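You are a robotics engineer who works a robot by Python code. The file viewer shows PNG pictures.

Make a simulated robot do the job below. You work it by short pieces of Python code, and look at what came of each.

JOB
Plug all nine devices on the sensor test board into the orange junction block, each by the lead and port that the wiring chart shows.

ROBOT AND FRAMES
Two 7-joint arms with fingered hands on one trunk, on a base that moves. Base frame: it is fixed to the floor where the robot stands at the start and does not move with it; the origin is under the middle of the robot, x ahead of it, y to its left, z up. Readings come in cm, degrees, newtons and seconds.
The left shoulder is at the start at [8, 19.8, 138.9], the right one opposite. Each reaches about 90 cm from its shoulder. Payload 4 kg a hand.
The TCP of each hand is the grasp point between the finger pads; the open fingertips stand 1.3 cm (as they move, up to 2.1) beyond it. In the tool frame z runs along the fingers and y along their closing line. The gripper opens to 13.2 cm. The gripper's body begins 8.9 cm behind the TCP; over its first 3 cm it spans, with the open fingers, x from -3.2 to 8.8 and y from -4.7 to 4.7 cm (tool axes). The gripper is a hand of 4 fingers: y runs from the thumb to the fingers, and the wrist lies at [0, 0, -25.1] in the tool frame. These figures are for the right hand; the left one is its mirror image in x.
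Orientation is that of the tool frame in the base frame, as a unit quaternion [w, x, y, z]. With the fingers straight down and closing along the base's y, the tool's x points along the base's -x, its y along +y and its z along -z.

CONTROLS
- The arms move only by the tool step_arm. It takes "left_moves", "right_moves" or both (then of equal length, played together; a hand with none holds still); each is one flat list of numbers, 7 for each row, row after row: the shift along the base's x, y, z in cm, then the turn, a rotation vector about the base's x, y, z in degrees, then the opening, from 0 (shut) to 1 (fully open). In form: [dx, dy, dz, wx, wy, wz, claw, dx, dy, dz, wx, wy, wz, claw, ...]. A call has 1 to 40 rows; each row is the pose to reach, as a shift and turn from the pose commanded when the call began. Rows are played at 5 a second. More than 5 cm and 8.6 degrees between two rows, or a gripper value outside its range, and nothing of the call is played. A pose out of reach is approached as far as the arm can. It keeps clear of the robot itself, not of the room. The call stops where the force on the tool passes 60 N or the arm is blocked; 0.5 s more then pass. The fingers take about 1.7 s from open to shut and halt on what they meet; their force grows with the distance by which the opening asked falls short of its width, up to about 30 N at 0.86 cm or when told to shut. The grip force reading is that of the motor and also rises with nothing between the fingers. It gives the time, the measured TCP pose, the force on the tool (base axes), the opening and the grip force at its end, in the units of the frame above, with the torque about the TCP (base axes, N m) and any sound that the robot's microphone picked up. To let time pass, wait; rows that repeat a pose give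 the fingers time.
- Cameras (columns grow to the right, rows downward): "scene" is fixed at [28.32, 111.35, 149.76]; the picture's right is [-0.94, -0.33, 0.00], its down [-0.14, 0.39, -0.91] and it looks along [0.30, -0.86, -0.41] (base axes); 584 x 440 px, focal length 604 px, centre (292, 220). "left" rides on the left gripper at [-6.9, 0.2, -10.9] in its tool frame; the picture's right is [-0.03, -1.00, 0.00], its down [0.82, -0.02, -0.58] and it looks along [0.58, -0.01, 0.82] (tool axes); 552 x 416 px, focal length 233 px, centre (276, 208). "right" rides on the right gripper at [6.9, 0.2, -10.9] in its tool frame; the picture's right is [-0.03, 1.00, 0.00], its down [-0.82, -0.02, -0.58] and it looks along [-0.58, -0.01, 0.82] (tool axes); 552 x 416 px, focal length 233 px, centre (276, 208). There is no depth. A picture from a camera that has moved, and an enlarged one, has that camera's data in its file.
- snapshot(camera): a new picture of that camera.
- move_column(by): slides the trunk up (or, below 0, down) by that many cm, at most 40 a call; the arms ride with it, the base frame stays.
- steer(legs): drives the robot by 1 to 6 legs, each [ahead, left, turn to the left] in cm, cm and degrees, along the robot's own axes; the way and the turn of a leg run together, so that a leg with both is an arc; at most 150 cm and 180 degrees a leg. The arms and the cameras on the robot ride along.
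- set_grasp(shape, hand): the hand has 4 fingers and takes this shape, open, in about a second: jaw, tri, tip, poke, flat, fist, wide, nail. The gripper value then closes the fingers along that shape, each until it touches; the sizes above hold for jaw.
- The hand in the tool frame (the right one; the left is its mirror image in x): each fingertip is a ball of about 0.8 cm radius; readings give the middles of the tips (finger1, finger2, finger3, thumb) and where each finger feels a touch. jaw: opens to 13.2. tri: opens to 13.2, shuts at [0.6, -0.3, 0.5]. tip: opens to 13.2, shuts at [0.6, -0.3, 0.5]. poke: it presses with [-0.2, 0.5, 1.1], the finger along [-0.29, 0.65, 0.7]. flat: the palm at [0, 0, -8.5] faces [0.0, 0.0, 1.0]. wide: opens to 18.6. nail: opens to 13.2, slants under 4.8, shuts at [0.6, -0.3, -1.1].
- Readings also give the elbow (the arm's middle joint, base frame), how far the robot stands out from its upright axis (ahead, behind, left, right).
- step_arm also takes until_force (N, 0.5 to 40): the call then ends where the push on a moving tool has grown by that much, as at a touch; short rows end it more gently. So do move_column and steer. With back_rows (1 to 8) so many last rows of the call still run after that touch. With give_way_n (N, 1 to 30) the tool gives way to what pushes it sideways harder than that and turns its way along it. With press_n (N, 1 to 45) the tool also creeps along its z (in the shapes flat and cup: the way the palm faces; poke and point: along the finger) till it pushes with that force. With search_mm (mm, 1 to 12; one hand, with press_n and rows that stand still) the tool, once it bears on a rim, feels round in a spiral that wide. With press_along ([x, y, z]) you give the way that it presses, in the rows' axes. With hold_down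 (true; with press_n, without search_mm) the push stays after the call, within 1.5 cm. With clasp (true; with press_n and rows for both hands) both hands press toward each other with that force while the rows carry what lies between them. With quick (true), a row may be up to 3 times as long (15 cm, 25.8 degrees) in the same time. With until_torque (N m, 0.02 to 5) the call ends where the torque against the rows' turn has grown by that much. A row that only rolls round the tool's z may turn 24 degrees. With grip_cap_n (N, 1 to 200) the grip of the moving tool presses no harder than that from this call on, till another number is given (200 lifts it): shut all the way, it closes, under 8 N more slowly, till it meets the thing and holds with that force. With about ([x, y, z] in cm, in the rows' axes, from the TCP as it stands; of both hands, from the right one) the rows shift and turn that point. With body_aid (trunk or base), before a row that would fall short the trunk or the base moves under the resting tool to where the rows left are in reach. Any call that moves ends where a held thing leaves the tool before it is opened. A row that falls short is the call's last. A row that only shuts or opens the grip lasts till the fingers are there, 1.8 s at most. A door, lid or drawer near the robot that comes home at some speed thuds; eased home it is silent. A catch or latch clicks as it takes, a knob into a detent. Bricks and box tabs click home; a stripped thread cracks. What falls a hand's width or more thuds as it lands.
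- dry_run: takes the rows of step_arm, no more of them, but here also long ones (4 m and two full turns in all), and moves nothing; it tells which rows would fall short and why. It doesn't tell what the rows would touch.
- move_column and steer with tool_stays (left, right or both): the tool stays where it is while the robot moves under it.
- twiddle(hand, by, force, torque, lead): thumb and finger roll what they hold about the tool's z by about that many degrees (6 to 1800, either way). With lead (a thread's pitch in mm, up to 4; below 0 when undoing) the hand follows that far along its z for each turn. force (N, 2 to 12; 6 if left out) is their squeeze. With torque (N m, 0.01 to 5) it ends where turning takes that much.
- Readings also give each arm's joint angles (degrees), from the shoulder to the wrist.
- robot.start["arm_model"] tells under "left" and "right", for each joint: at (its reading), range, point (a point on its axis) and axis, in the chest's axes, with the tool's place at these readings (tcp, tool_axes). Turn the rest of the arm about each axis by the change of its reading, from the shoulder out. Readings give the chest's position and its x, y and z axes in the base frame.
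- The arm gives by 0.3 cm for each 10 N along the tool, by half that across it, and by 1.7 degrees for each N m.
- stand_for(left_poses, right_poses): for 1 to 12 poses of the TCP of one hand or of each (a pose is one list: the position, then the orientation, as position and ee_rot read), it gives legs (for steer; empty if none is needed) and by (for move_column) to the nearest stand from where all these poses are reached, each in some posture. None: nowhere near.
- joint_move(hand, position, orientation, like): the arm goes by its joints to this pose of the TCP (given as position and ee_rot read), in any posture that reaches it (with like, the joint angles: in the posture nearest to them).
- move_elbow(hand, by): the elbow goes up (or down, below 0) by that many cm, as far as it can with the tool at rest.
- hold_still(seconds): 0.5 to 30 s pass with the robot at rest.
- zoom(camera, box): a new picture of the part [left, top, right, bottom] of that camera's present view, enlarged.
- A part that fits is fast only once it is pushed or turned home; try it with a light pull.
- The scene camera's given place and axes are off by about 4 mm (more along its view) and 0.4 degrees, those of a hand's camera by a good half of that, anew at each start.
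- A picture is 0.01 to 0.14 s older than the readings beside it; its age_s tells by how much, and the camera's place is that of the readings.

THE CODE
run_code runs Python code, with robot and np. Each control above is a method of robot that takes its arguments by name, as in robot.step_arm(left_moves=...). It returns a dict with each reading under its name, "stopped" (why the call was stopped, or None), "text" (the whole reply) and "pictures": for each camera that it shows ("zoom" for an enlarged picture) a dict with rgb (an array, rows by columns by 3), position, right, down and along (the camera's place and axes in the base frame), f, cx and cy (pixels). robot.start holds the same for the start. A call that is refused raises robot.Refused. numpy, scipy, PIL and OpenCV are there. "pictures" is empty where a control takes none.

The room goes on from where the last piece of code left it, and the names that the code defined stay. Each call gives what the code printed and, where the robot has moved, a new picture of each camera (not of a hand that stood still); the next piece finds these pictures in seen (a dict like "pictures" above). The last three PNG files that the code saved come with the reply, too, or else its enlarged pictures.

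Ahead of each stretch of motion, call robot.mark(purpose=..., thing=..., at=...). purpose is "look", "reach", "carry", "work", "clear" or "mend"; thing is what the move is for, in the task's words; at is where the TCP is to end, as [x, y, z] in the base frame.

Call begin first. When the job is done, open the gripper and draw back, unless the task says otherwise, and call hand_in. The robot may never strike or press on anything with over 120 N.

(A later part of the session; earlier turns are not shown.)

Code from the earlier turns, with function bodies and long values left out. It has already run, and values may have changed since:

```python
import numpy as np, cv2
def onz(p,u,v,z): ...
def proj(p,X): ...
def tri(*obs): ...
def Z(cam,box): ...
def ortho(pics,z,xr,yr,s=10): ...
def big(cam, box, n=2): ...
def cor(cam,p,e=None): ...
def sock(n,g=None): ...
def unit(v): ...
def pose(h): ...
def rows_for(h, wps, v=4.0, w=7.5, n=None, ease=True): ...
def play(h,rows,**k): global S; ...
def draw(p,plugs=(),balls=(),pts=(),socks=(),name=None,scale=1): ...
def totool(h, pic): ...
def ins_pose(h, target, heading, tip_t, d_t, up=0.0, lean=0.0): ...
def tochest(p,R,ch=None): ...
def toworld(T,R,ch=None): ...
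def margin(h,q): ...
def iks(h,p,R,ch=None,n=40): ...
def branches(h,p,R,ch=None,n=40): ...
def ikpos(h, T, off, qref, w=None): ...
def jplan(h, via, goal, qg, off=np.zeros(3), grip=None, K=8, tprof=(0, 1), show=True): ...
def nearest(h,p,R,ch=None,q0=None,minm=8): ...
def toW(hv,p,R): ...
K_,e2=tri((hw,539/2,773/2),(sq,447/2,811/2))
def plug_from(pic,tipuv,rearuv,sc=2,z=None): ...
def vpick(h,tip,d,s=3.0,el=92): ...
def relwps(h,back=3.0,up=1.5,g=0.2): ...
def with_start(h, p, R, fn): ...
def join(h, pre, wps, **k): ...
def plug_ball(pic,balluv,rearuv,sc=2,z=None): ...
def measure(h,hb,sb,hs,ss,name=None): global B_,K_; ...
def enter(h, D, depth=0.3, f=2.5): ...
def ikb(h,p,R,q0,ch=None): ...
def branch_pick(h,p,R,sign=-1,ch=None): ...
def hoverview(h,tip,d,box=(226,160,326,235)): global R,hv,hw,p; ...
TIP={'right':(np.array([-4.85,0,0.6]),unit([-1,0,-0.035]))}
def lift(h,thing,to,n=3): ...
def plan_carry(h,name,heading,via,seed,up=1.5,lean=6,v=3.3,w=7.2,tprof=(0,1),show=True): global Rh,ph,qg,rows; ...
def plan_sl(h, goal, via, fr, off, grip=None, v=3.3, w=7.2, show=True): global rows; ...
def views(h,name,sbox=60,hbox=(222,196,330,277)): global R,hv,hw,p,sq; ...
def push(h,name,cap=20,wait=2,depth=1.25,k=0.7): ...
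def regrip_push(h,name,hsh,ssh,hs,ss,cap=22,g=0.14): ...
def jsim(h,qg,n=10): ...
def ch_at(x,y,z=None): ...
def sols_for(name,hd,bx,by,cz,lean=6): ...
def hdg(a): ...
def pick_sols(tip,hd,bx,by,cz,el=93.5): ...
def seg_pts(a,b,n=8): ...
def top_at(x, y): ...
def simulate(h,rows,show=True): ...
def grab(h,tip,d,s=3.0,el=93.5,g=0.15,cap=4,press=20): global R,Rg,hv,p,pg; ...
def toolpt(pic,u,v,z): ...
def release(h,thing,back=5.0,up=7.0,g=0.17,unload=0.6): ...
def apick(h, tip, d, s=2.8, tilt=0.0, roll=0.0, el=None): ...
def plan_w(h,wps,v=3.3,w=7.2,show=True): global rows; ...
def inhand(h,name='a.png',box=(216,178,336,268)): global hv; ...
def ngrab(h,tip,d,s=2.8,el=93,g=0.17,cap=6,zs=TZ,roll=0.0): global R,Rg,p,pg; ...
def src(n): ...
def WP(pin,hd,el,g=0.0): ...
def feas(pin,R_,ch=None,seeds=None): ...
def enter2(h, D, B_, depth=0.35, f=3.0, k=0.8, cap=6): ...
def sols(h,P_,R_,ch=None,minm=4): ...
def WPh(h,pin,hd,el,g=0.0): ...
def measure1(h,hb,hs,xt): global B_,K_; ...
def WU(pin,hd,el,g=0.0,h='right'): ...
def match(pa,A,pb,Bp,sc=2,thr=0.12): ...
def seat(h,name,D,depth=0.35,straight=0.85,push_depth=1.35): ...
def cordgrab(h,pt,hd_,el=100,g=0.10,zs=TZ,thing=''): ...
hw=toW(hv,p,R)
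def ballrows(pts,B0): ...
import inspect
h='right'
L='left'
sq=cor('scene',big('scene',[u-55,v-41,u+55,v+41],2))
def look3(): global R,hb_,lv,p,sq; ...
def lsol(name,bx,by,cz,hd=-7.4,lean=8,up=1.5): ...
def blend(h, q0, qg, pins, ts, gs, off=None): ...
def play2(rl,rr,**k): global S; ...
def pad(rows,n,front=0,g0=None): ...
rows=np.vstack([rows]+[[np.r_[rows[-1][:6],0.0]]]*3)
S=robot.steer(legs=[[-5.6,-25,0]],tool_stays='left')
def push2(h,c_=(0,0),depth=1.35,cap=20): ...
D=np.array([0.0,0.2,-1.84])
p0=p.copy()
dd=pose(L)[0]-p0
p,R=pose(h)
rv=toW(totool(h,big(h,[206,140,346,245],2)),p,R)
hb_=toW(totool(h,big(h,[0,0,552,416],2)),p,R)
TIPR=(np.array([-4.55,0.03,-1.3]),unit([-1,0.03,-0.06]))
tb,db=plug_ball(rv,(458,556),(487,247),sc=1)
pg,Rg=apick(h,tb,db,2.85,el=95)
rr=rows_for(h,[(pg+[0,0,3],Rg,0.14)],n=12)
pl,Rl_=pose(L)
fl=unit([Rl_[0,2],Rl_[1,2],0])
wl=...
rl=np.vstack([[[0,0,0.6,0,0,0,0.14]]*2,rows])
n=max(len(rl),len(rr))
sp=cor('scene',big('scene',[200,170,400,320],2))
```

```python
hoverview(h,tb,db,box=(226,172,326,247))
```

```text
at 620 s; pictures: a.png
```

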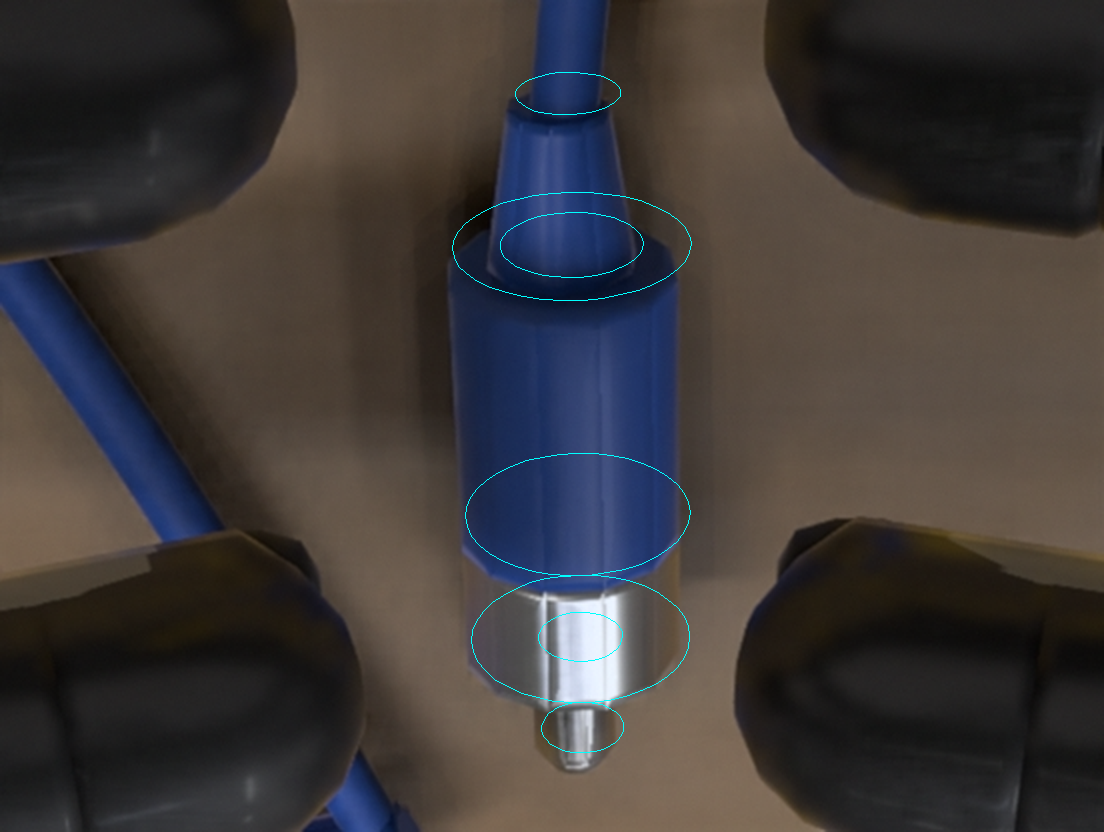

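```python
tb,db=plug_ball(hw,(575,735),(560,112))
side=np.array([db[1],-db[0],0]); print(side)
ok=ngrab(h,tb+np.array([0,-0.06,0]),db,s=2.85,el=95,g=0.135)
if ok:
    lift(h,'blue plug to port 7',7)
```

```text
len 4.73 tip [ 65.13 -59.55  86.67] heading 167.9
[0.21 0.98 0.  ]
right t 620.9 stopped None p [ 69.7  -60.46  86.06] z [ 0.09 -0.02 -1.  ] F [-0.8, 0.0, 0.7] gap 1.9 grip 0.0 q [4.3, 0.8, 68.3, 19.6, 30.2, -100.7, 128.7] chest [11.93, -36.72, 134.87]
    right joints allow a turn about the tool's z of: [40.0, -310.0]
    stops so far: 3
right t 623.8 stopped None p [ 69.8  -60.48  85.66] z [ 0.09 -0.02 -1.  ] F [-0.5, -0.1, 3.1] gap 0.31 grip 5.9 q [4.3, 1.3, 67.5, 19.4, 29.9, -100.0, 128.4] chest [11.87, -36.69, 134.88]
    right_touch: [-, [-1.89, 0.62, -1.0], [-1.88, -0.9, -1.11], -]
    right joints allow a turn about the tool's z of: [40.0, -310.0]
    stops so far: 3
at [ 0.03  0.13 -0.1 ] [[1.77, 0.46, -0.99], [-1.77, 1.17, -1.19], [-1.81, -1.46, -1.17], [1.8, -0.9, -0.99]]
right t 624.7 stopped None p [ 69.91 -60.63  88.43] z [ 0.09 -0.02 -1.  ] F [0.1, 0.1, -0.7] gap 0.27 grip 6.1 q [4.4, 0.0, 72.0, 19.3, 31.7, -104.0, 130.2] chest [11.9, -36.71, 134.87]
    right_touch: [-, [-1.95, 0.5, -1.15], [-1.78, -0.75, -1.05], -]
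    right joints allow a turn about the tool's z of: [40.0, -310.0]
    stops so far: 3
at 625 s; pictures: scene, right, a.png
```

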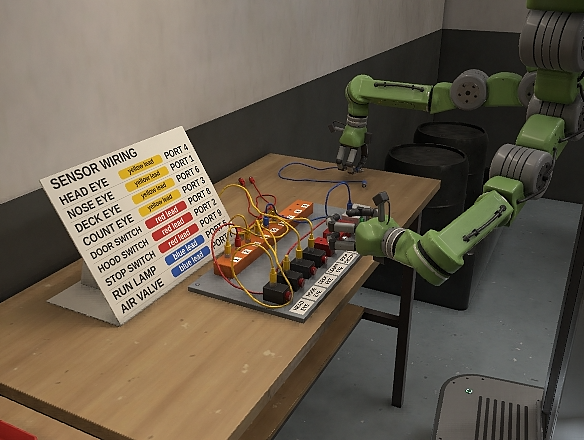

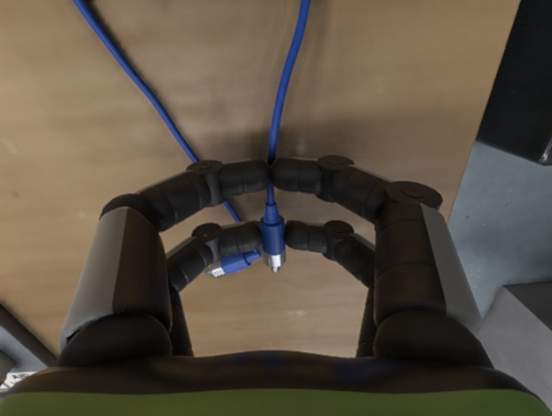

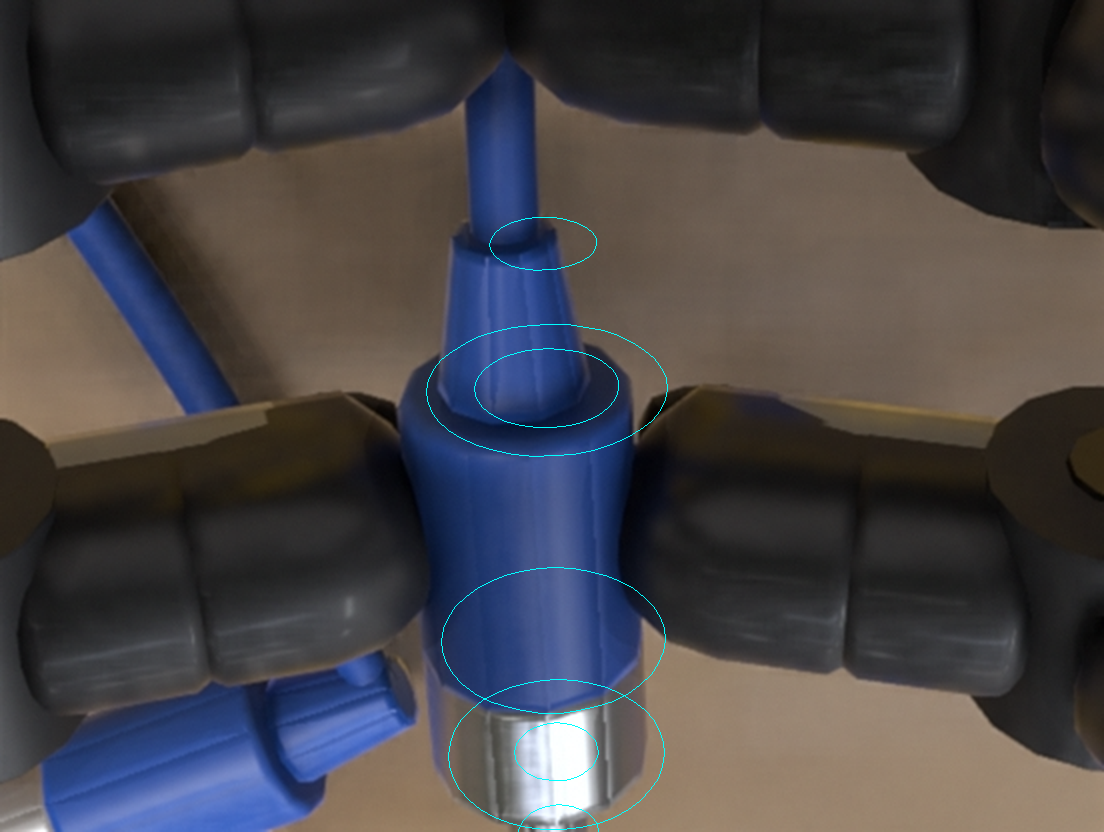

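```python
TIP[h]=(np.array([-4.55,-0.1,-1.3]),unit([-1,0.025,-0.06]))
goal=ins_pose(h,sock(7),57,*TIP[h],up=1.5,lean=9.0); qg=sols(h,*goal)[0]; q0=np.array(S['right_joint angles'],float); print(qg)
wr=blend(h,q0,qg,[(69,-58.5,94.5),(72,-51,98),(75.5,-40,99.5),(77,-29,99.5)],(0.12,0.35,0.62,0.85),(0,0,0,0))+[(goal[0]+[0.3,-1.5,3.5],goal[1],0),(goal[0],goal[1],0)]
print(plan_w(h,wr,v=3.3,w=7))
```

```text
[-23.63  18.    20.64  40.09 107.13 -38.71  -0.71]
3 [ 70.9 -58.8  93.4] wrist [ 64. -62. 117.] elb [ 34. -58. 116.] [   7  -10   81   28   41 -102  119] 
6 [ 72.6 -54.3  96.9] wrist [ 61. -62. 118.] elb [ 31. -58. 115.] [  9 -19  83  38  51 -92 100] 
9 [ 74.6 -48.1  99.1] wrist [ 60. -61. 115.] elb [ 30. -58. 113.] [  7 -20  77  45  62 -80  79] 
12 [ 76.5 -40.6 100.7] wrist [ 61. -58. 110.] elb [ 30. -57. 110.] [  2 -16  65  48  76 -66  54] 
15 [ 77.7 -31.  101.2] wrist [ 62. -50. 105.] elb [ 32. -55. 108.] [ -8  -6  49  47  91 -52  26] 
18 [ 77.5 -20.4 100.5] wrist [ 63. -41. 103.] elb [ 35. -51. 109.] [-19   6  38  42  98 -42  12] 
21 [ 77.  -16.2  96.1] wrist [ 63. -37.  99.] elb [ 37. -49. 108.] [-24  17  24  37 108 -39  -2] 
21 rows every row is in reach
True
at 625 s; pictures: scene
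```

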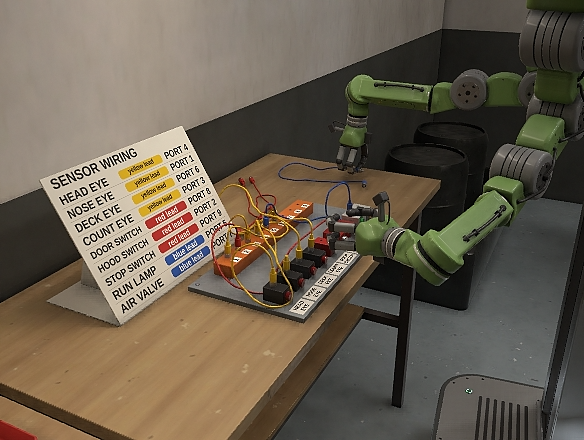

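```python
play(h,rows)
views(h,7,sbox=50,hbox=(218,205,334,292))
sp=cor('scene',big('scene',[200,140,400,290],2)); draw(sp,name='c.png')
```

```text
right t 630.1 stopped None p [ 76.92 -16.19  96.02] z [ 0.55  0.83 -0.09] F [-0.1, -1.3, 0.2] gap 0.29 grip 5.5 q [-24.1, 16.2, 23.2, 39.0, 108.2, -38.1, -2.0] chest [12.09, -36.56, 134.87]
    right_touch: [-, [-1.92, 0.58, -1.13], [-1.85, -0.86, -1.09], -]
    right joints allow a turn about the tool's z of: [190.0, -170.0]
    stops so far: 3
at 630 s; pictures: scene, right, a.png, b.png, c.png
```

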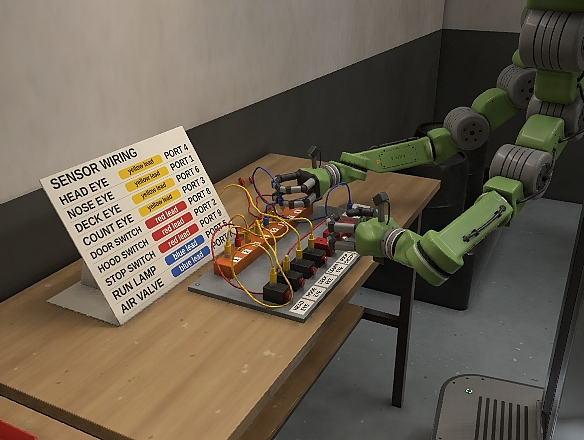

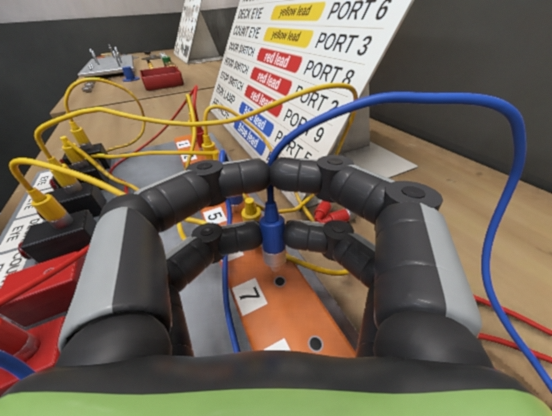

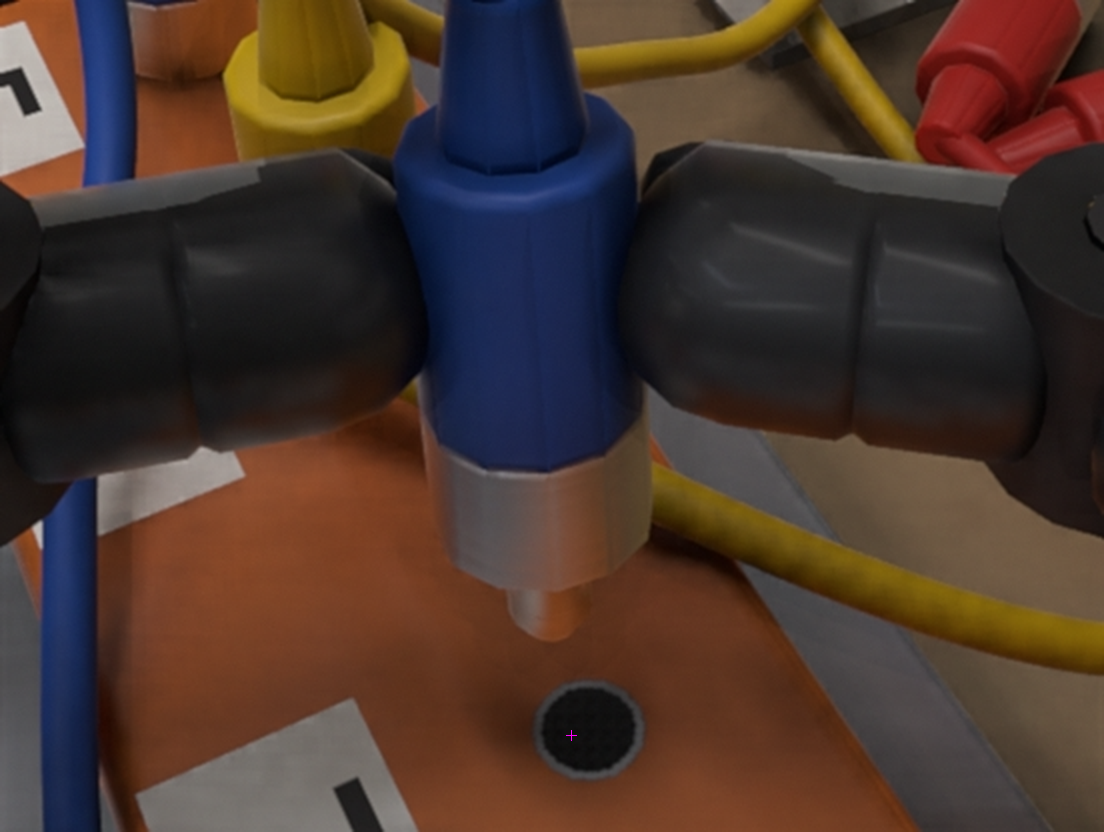

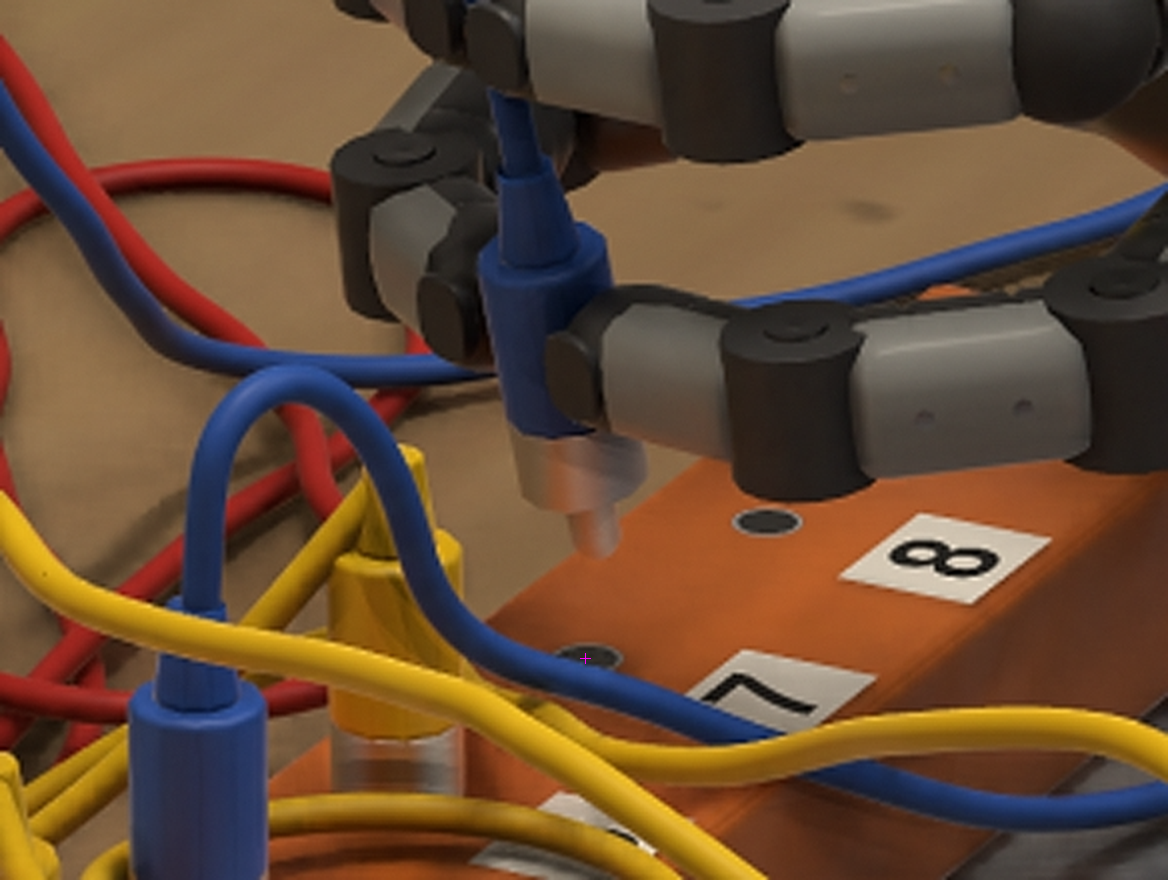

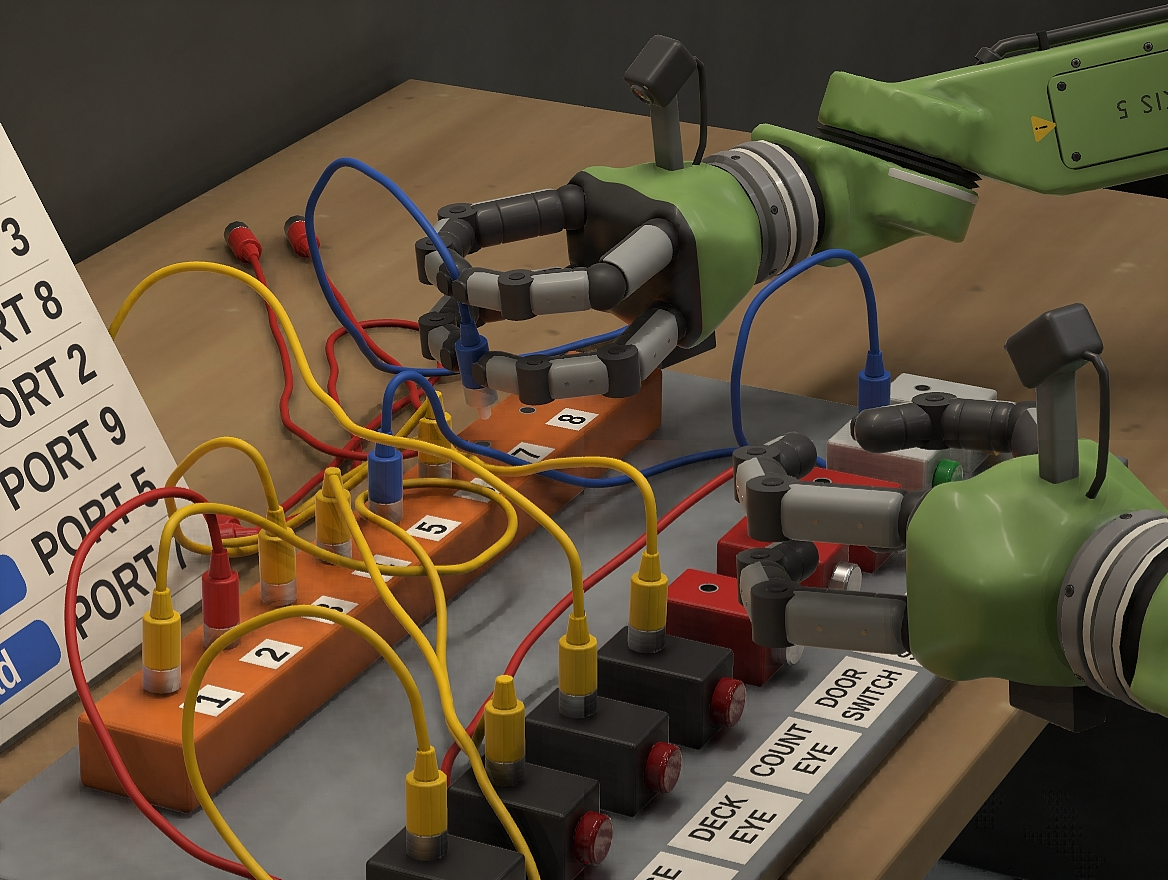

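```python
D=measure(h,(550,601),(597,534),(589,730),(587,659))
robot.mark(purpose='work',thing='blue plug into port 7',at=list(map(float,p+D+[0,0,-1.0])))
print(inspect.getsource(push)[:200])
print(seat(h,7,D))
views(h,7,sbox=50,hbox=(218,205,334,292))
```

```text
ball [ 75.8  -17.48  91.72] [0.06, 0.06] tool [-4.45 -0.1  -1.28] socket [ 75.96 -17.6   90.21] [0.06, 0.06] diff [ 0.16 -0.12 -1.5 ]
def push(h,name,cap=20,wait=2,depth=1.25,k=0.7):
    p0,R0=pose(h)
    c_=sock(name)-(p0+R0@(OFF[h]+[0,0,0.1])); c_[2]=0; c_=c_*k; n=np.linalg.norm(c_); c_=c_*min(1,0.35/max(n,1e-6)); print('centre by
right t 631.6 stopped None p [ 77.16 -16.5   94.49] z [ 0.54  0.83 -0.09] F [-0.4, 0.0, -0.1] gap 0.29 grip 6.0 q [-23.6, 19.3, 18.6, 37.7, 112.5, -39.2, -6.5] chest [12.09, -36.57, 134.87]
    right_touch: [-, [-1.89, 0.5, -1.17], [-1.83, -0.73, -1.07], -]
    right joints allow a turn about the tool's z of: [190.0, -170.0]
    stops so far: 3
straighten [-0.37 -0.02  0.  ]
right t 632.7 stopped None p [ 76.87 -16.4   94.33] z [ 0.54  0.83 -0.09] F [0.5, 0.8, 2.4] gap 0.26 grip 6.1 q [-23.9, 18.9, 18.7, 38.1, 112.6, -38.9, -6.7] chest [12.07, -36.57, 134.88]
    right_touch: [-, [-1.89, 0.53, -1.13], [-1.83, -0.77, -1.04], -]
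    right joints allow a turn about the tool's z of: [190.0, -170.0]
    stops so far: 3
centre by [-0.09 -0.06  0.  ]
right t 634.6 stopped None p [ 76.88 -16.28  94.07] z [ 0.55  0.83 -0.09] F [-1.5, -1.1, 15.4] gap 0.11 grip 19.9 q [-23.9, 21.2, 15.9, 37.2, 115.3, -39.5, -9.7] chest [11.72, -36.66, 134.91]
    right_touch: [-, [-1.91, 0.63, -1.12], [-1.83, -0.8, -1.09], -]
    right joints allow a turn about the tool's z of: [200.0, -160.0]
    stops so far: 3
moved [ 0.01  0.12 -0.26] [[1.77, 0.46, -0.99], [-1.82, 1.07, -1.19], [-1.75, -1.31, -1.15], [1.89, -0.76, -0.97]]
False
at 635 s; pictures: scene, right, a.png, b.png
```

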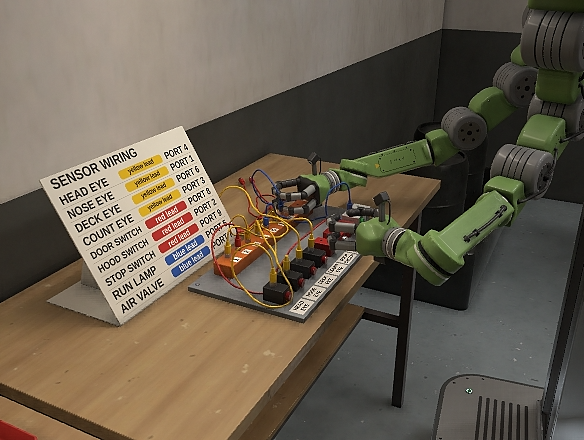

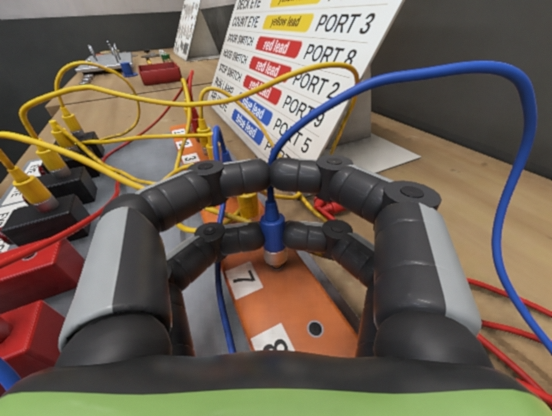

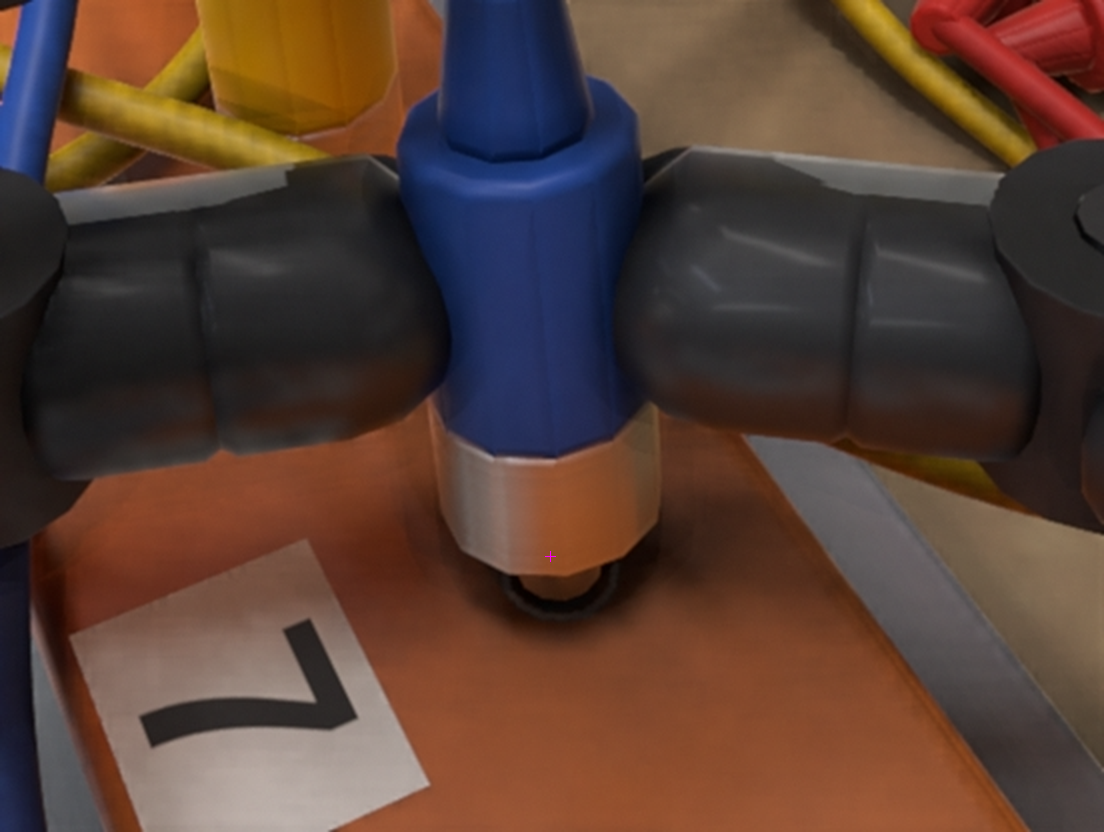

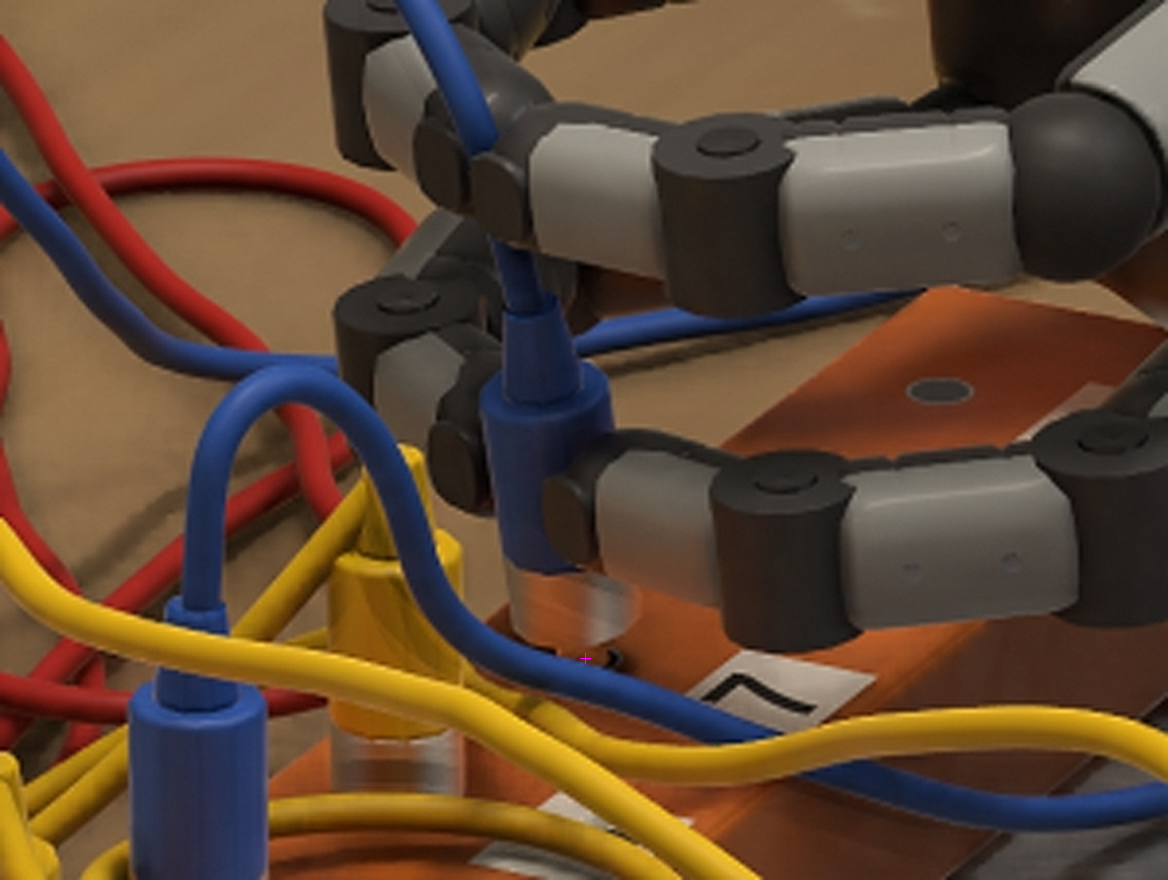

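```python
Tt,e=tri((hw,515/2,95/2),(sq,545/2,392/2)); print('barrel top',Tt,e)
Cb,e=tri((hw,550/2,505/2),(sq,576/2,615/2)); print('collar bottom',Cb,e, unit(Tt-Cb))
ft=np.array(S[h+'_fingertips']); pin=p+R@((ft[1]+ft[2])/2); print('pinch',pin,'socket',K_,sock(7),onz(hw,560/2,568/2,90.22))
```

```text
barrel top [ 76.17 -16.94  93.5 ] [0.07, 0.07]
collar bottom [ 75.96 -17.52  90.71] [0.03, 0.03] [0.07 0.2  0.98]
pinch [ 76.03 -17.3   92.39] socket [ 75.96 -17.6   90.21] [ 75.9  -17.54  90.22] [ 75.9  -17.65  90.22]
at 635 s; pictures: none, as the robot has not moved
```

```python
robot.mark(purpose='mend',thing='blue plug in port 7: stand it upright',at=list(map(float,p+[-0.1,-0.35,0])))
play(h,[[0,-0.05,0.5,0,0,0,0],[-0.05,-0.15,0.8,0,0,0,0],[-0.1,-0.33,0.8,0,0,0,0],[-0.1,-0.36,0.8,0,0,0,0]],grip_cap_n=6)
views(h,7,sbox=50,hbox=(218,205,334,292))
ft=np.array(S[h+'_fingertips']); pin=p+R@((ft[1]+ft[2])/2); print('pinch',pin)
```

```text
right t 635.7 stopped None p [ 76.57 -16.6   94.2 ] z [ 0.54  0.83 -0.09] F [0.2, 1.2, 5.3] gap 0.07 grip 6.1 q [-23.5, 18.6, 18.2, 38.5, 113.0, -39.4, -7.0] chest [11.99, -36.73, 134.93]
    right_touch: [-, [-1.9, 0.5, -1.01], [-1.85, -0.85, -0.96], -]
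    right joints allow a turn about the tool's z of: [190.0, -170.0]
    stops so far: 3
pinch [ 75.73 -17.52  92.49]
at 636 s; pictures: scene, right, a.png, b.png
```

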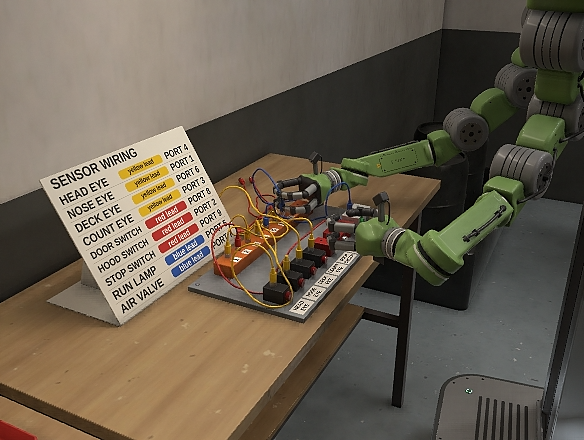

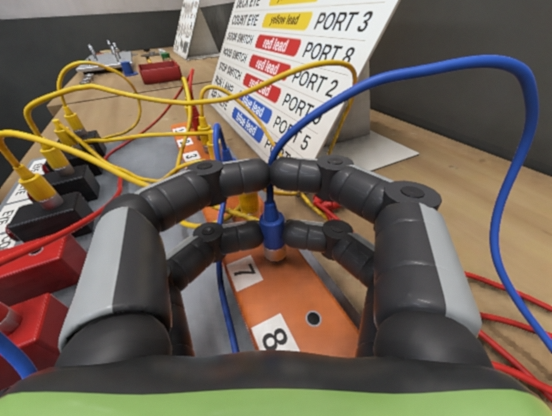

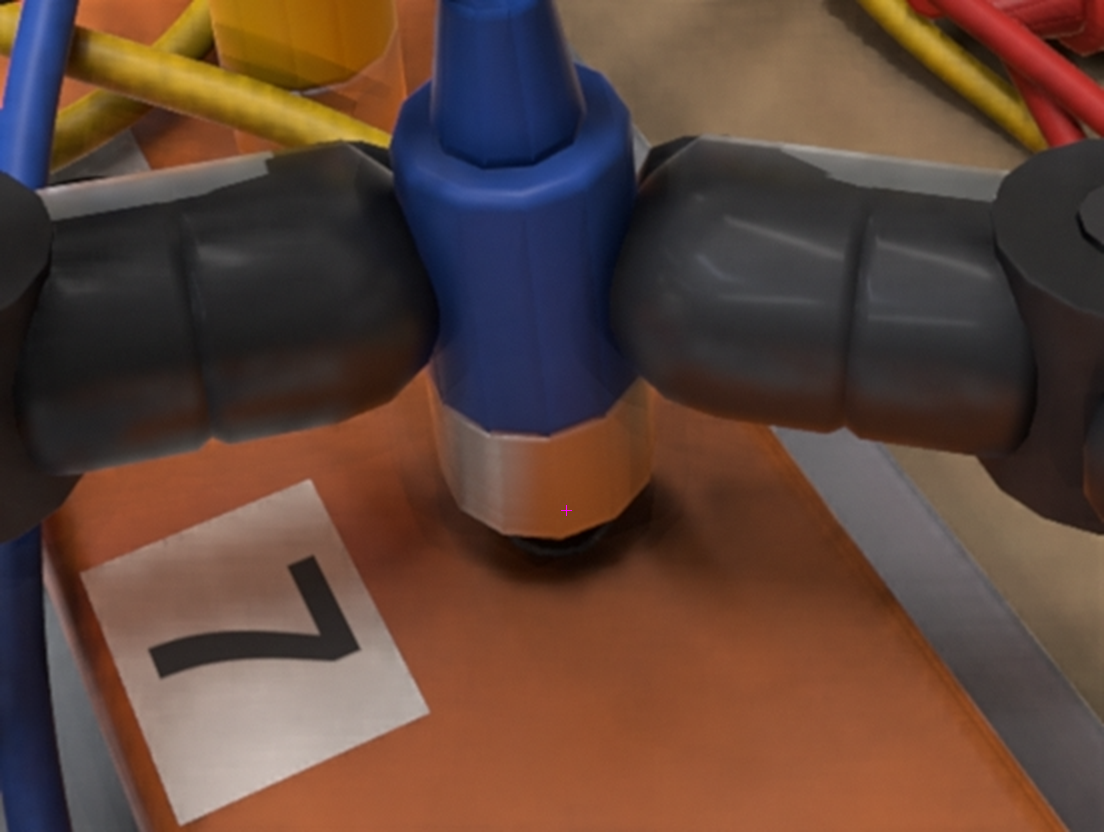

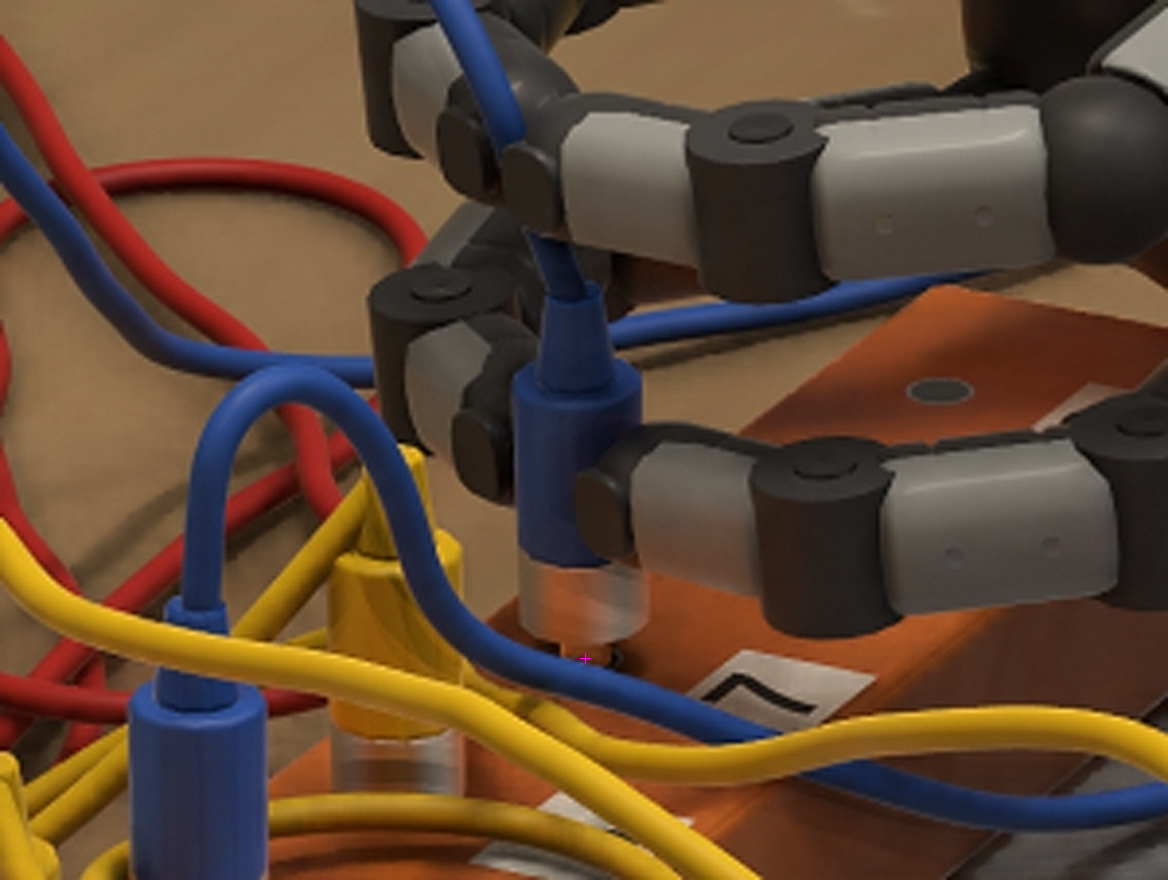

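```python
robot.mark(purpose='work',thing='blue plug into port 7',at=list(map(float,p+[0,0,-0.55])))
p0=p.copy()
rw=[[0.02,-0.06,0],[0.03,-0.1,-0.05]]+[[0.03,-0.1-0.12*min(1,z/0.8),-z] for z in (0.2,0.4,0.6,0.8,1.0,1.2)]
play(h,[r_+[0,0,0,0] for r_ in rw],until_force=13,grip_cap_n=20); print(pose(h)[0]-p0)
views(h,7,sbox=50,hbox=(218,205,334,292))
```

```text
right t 637.9 stopped None p [ 76.71 -16.81  93.5 ] z [ 0.55  0.83 -0.09] F [-2.2, 2.0, 14.2] gap 0.02 grip 20.0 q [-23.3, 21.0, 15.1, 37.4, 116.2, -40.4, -10.2] chest [11.82, -36.85, 135.04]
    right_touch: [-, [-1.89, 0.56, -1.03], [-1.85, -0.97, -1.11], -]
    right joints allow a turn about the tool's z of: [200.0, -160.0]
    heard: snap
    stops so far: 3
[ 0.14 -0.21 -0.7 ]
at 638 s; pictures: scene, right, a.png, b.png
```

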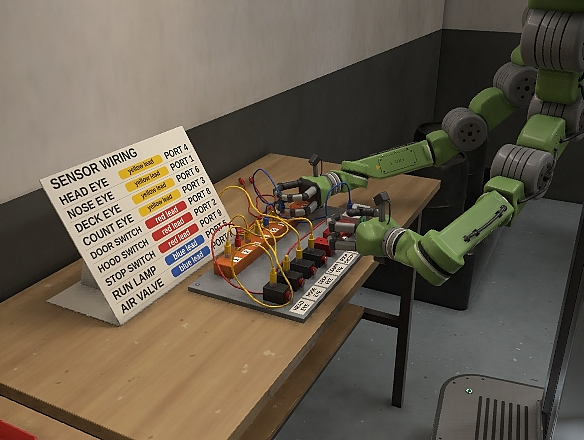

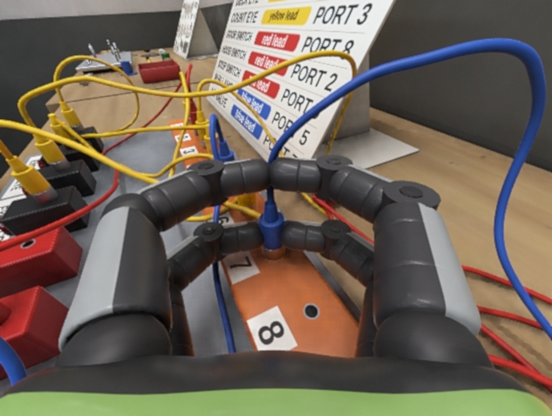

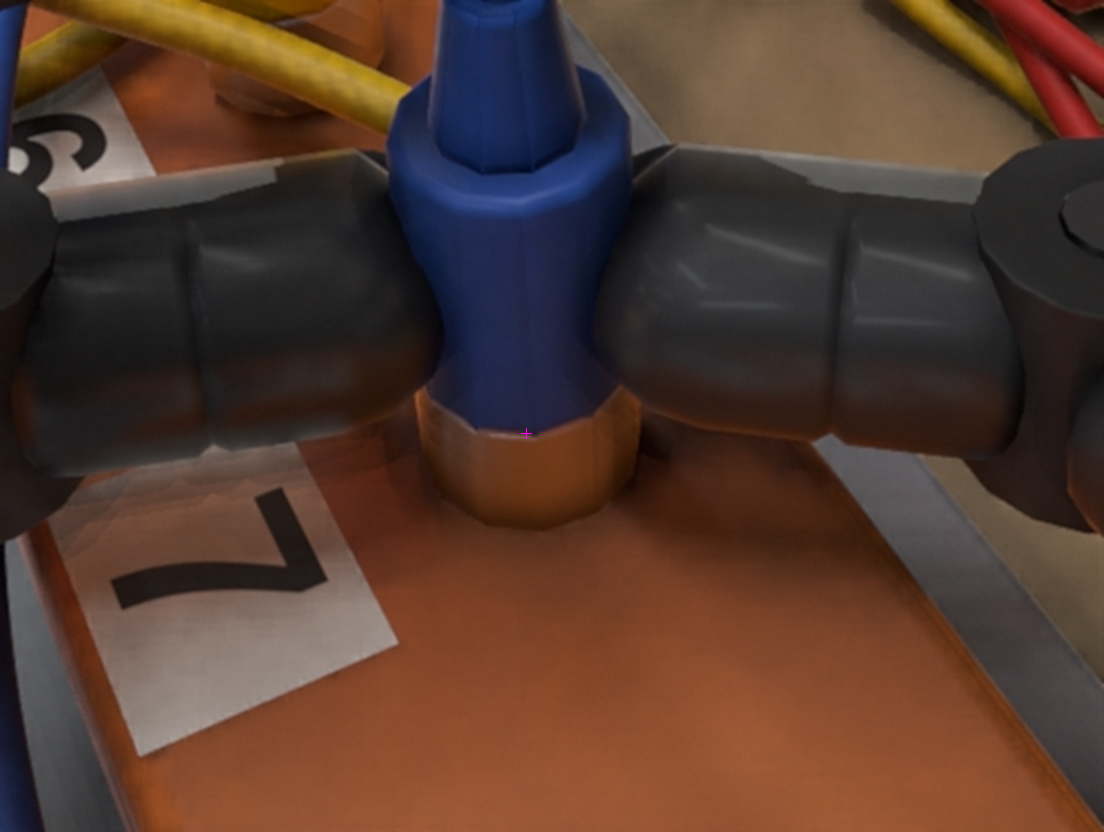

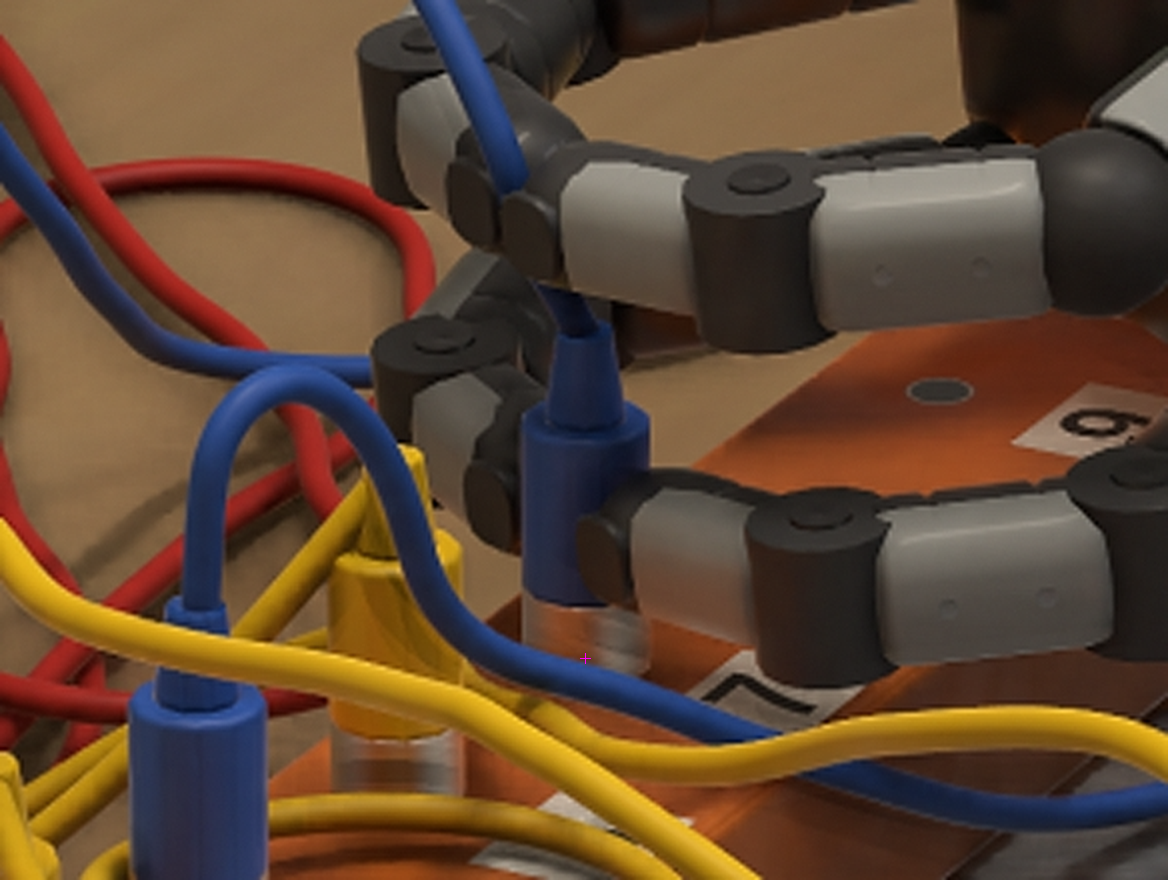

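```python
pl,Rl_=pose(L); lv=toW(totool(L,Z(L,[410,90,510,165])),pl,Rl_); draw(lv,name='a.png',scale=2)
u,v=proj(cor('scene',robot.start['pictures']['scene']),np.array([66,-54,87.]))
sq=cor('scene',Z('scene',[u-35,v-26,u+35,v+26])); draw(sq,name='b.png',scale=2)
```

```text
at 638 s; pictures: a.png, b.png
```

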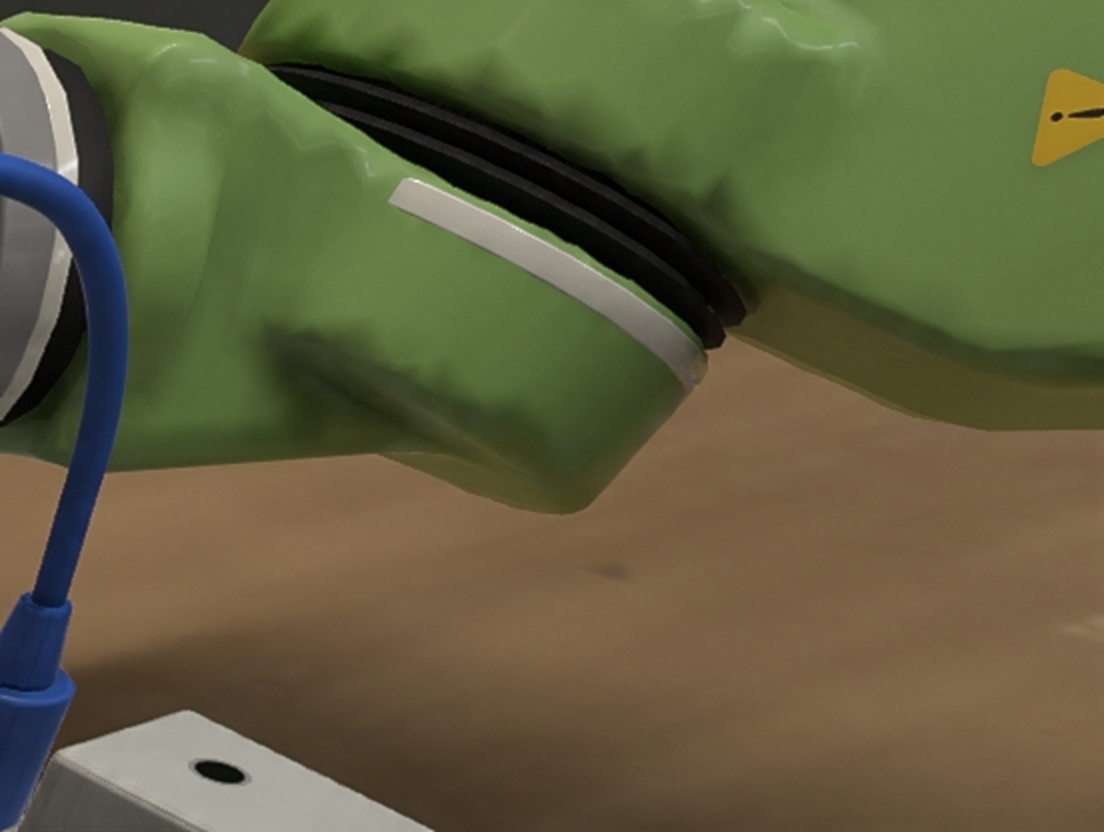

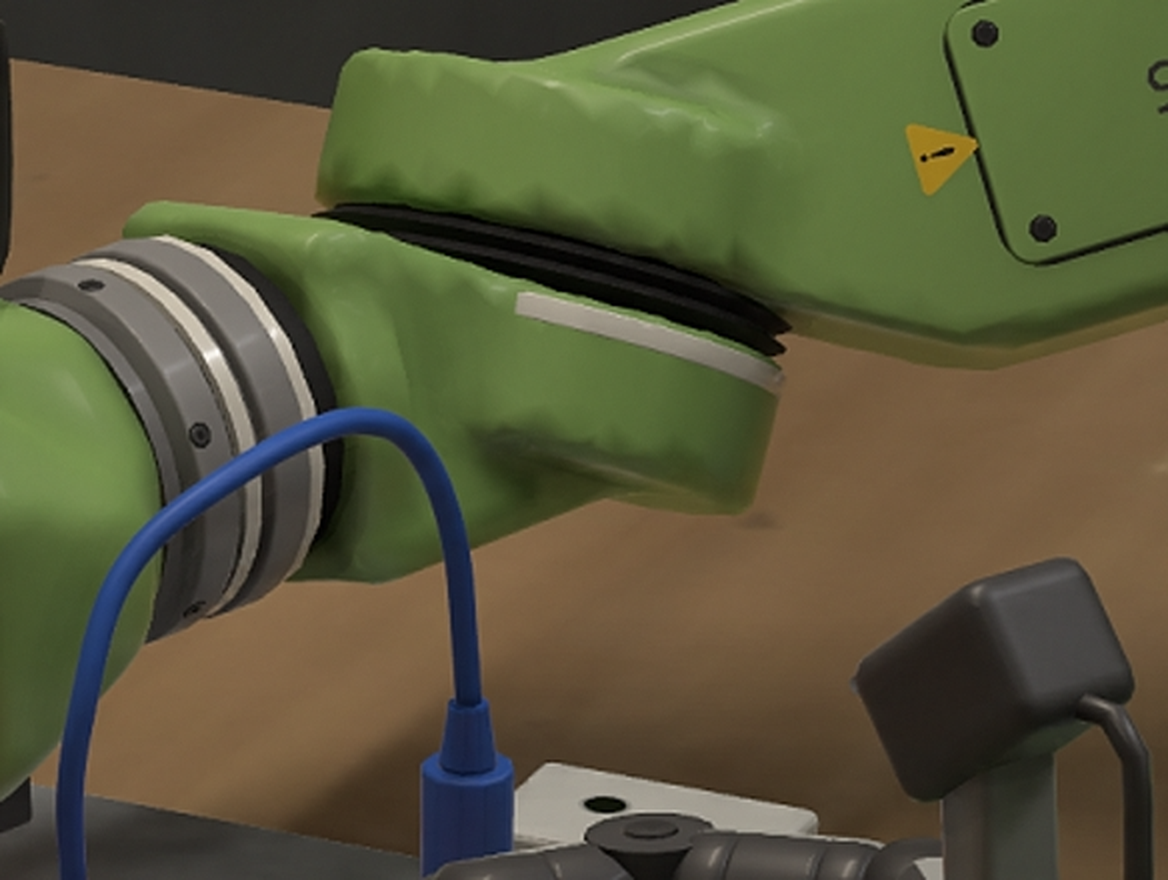

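```python
release(h,'blue plug in port 7',back=6.0,up=9.0,g=0.16,unload=0.85)
sp=cor('scene',big('scene',[220,140,400,275],2)); draw(sp,name='c.png')
pl,Rl_=pose(L); lv=toW(totool(L,big(L,[330,70,510,205],2)),pl,Rl_); draw(lv,name='a.png')
```

```text
right t 639.7 stopped None p [ 73.28 -21.99 102.69] z [ 0.54  0.84 -0.1 ] F [0.1, -0.5, 0.8] gap 2.22 grip 0.0 q [-18.5, -6.4, 44.6, 53.7, 90.7, -45.6, 23.5] chest [12.08, -36.59, 135.34]
    right joints allow a turn about the tool's z of: [170.0, -210.0]
    stops so far: 3
at 640 s; pictures: scene, right, c.png, a.png
```

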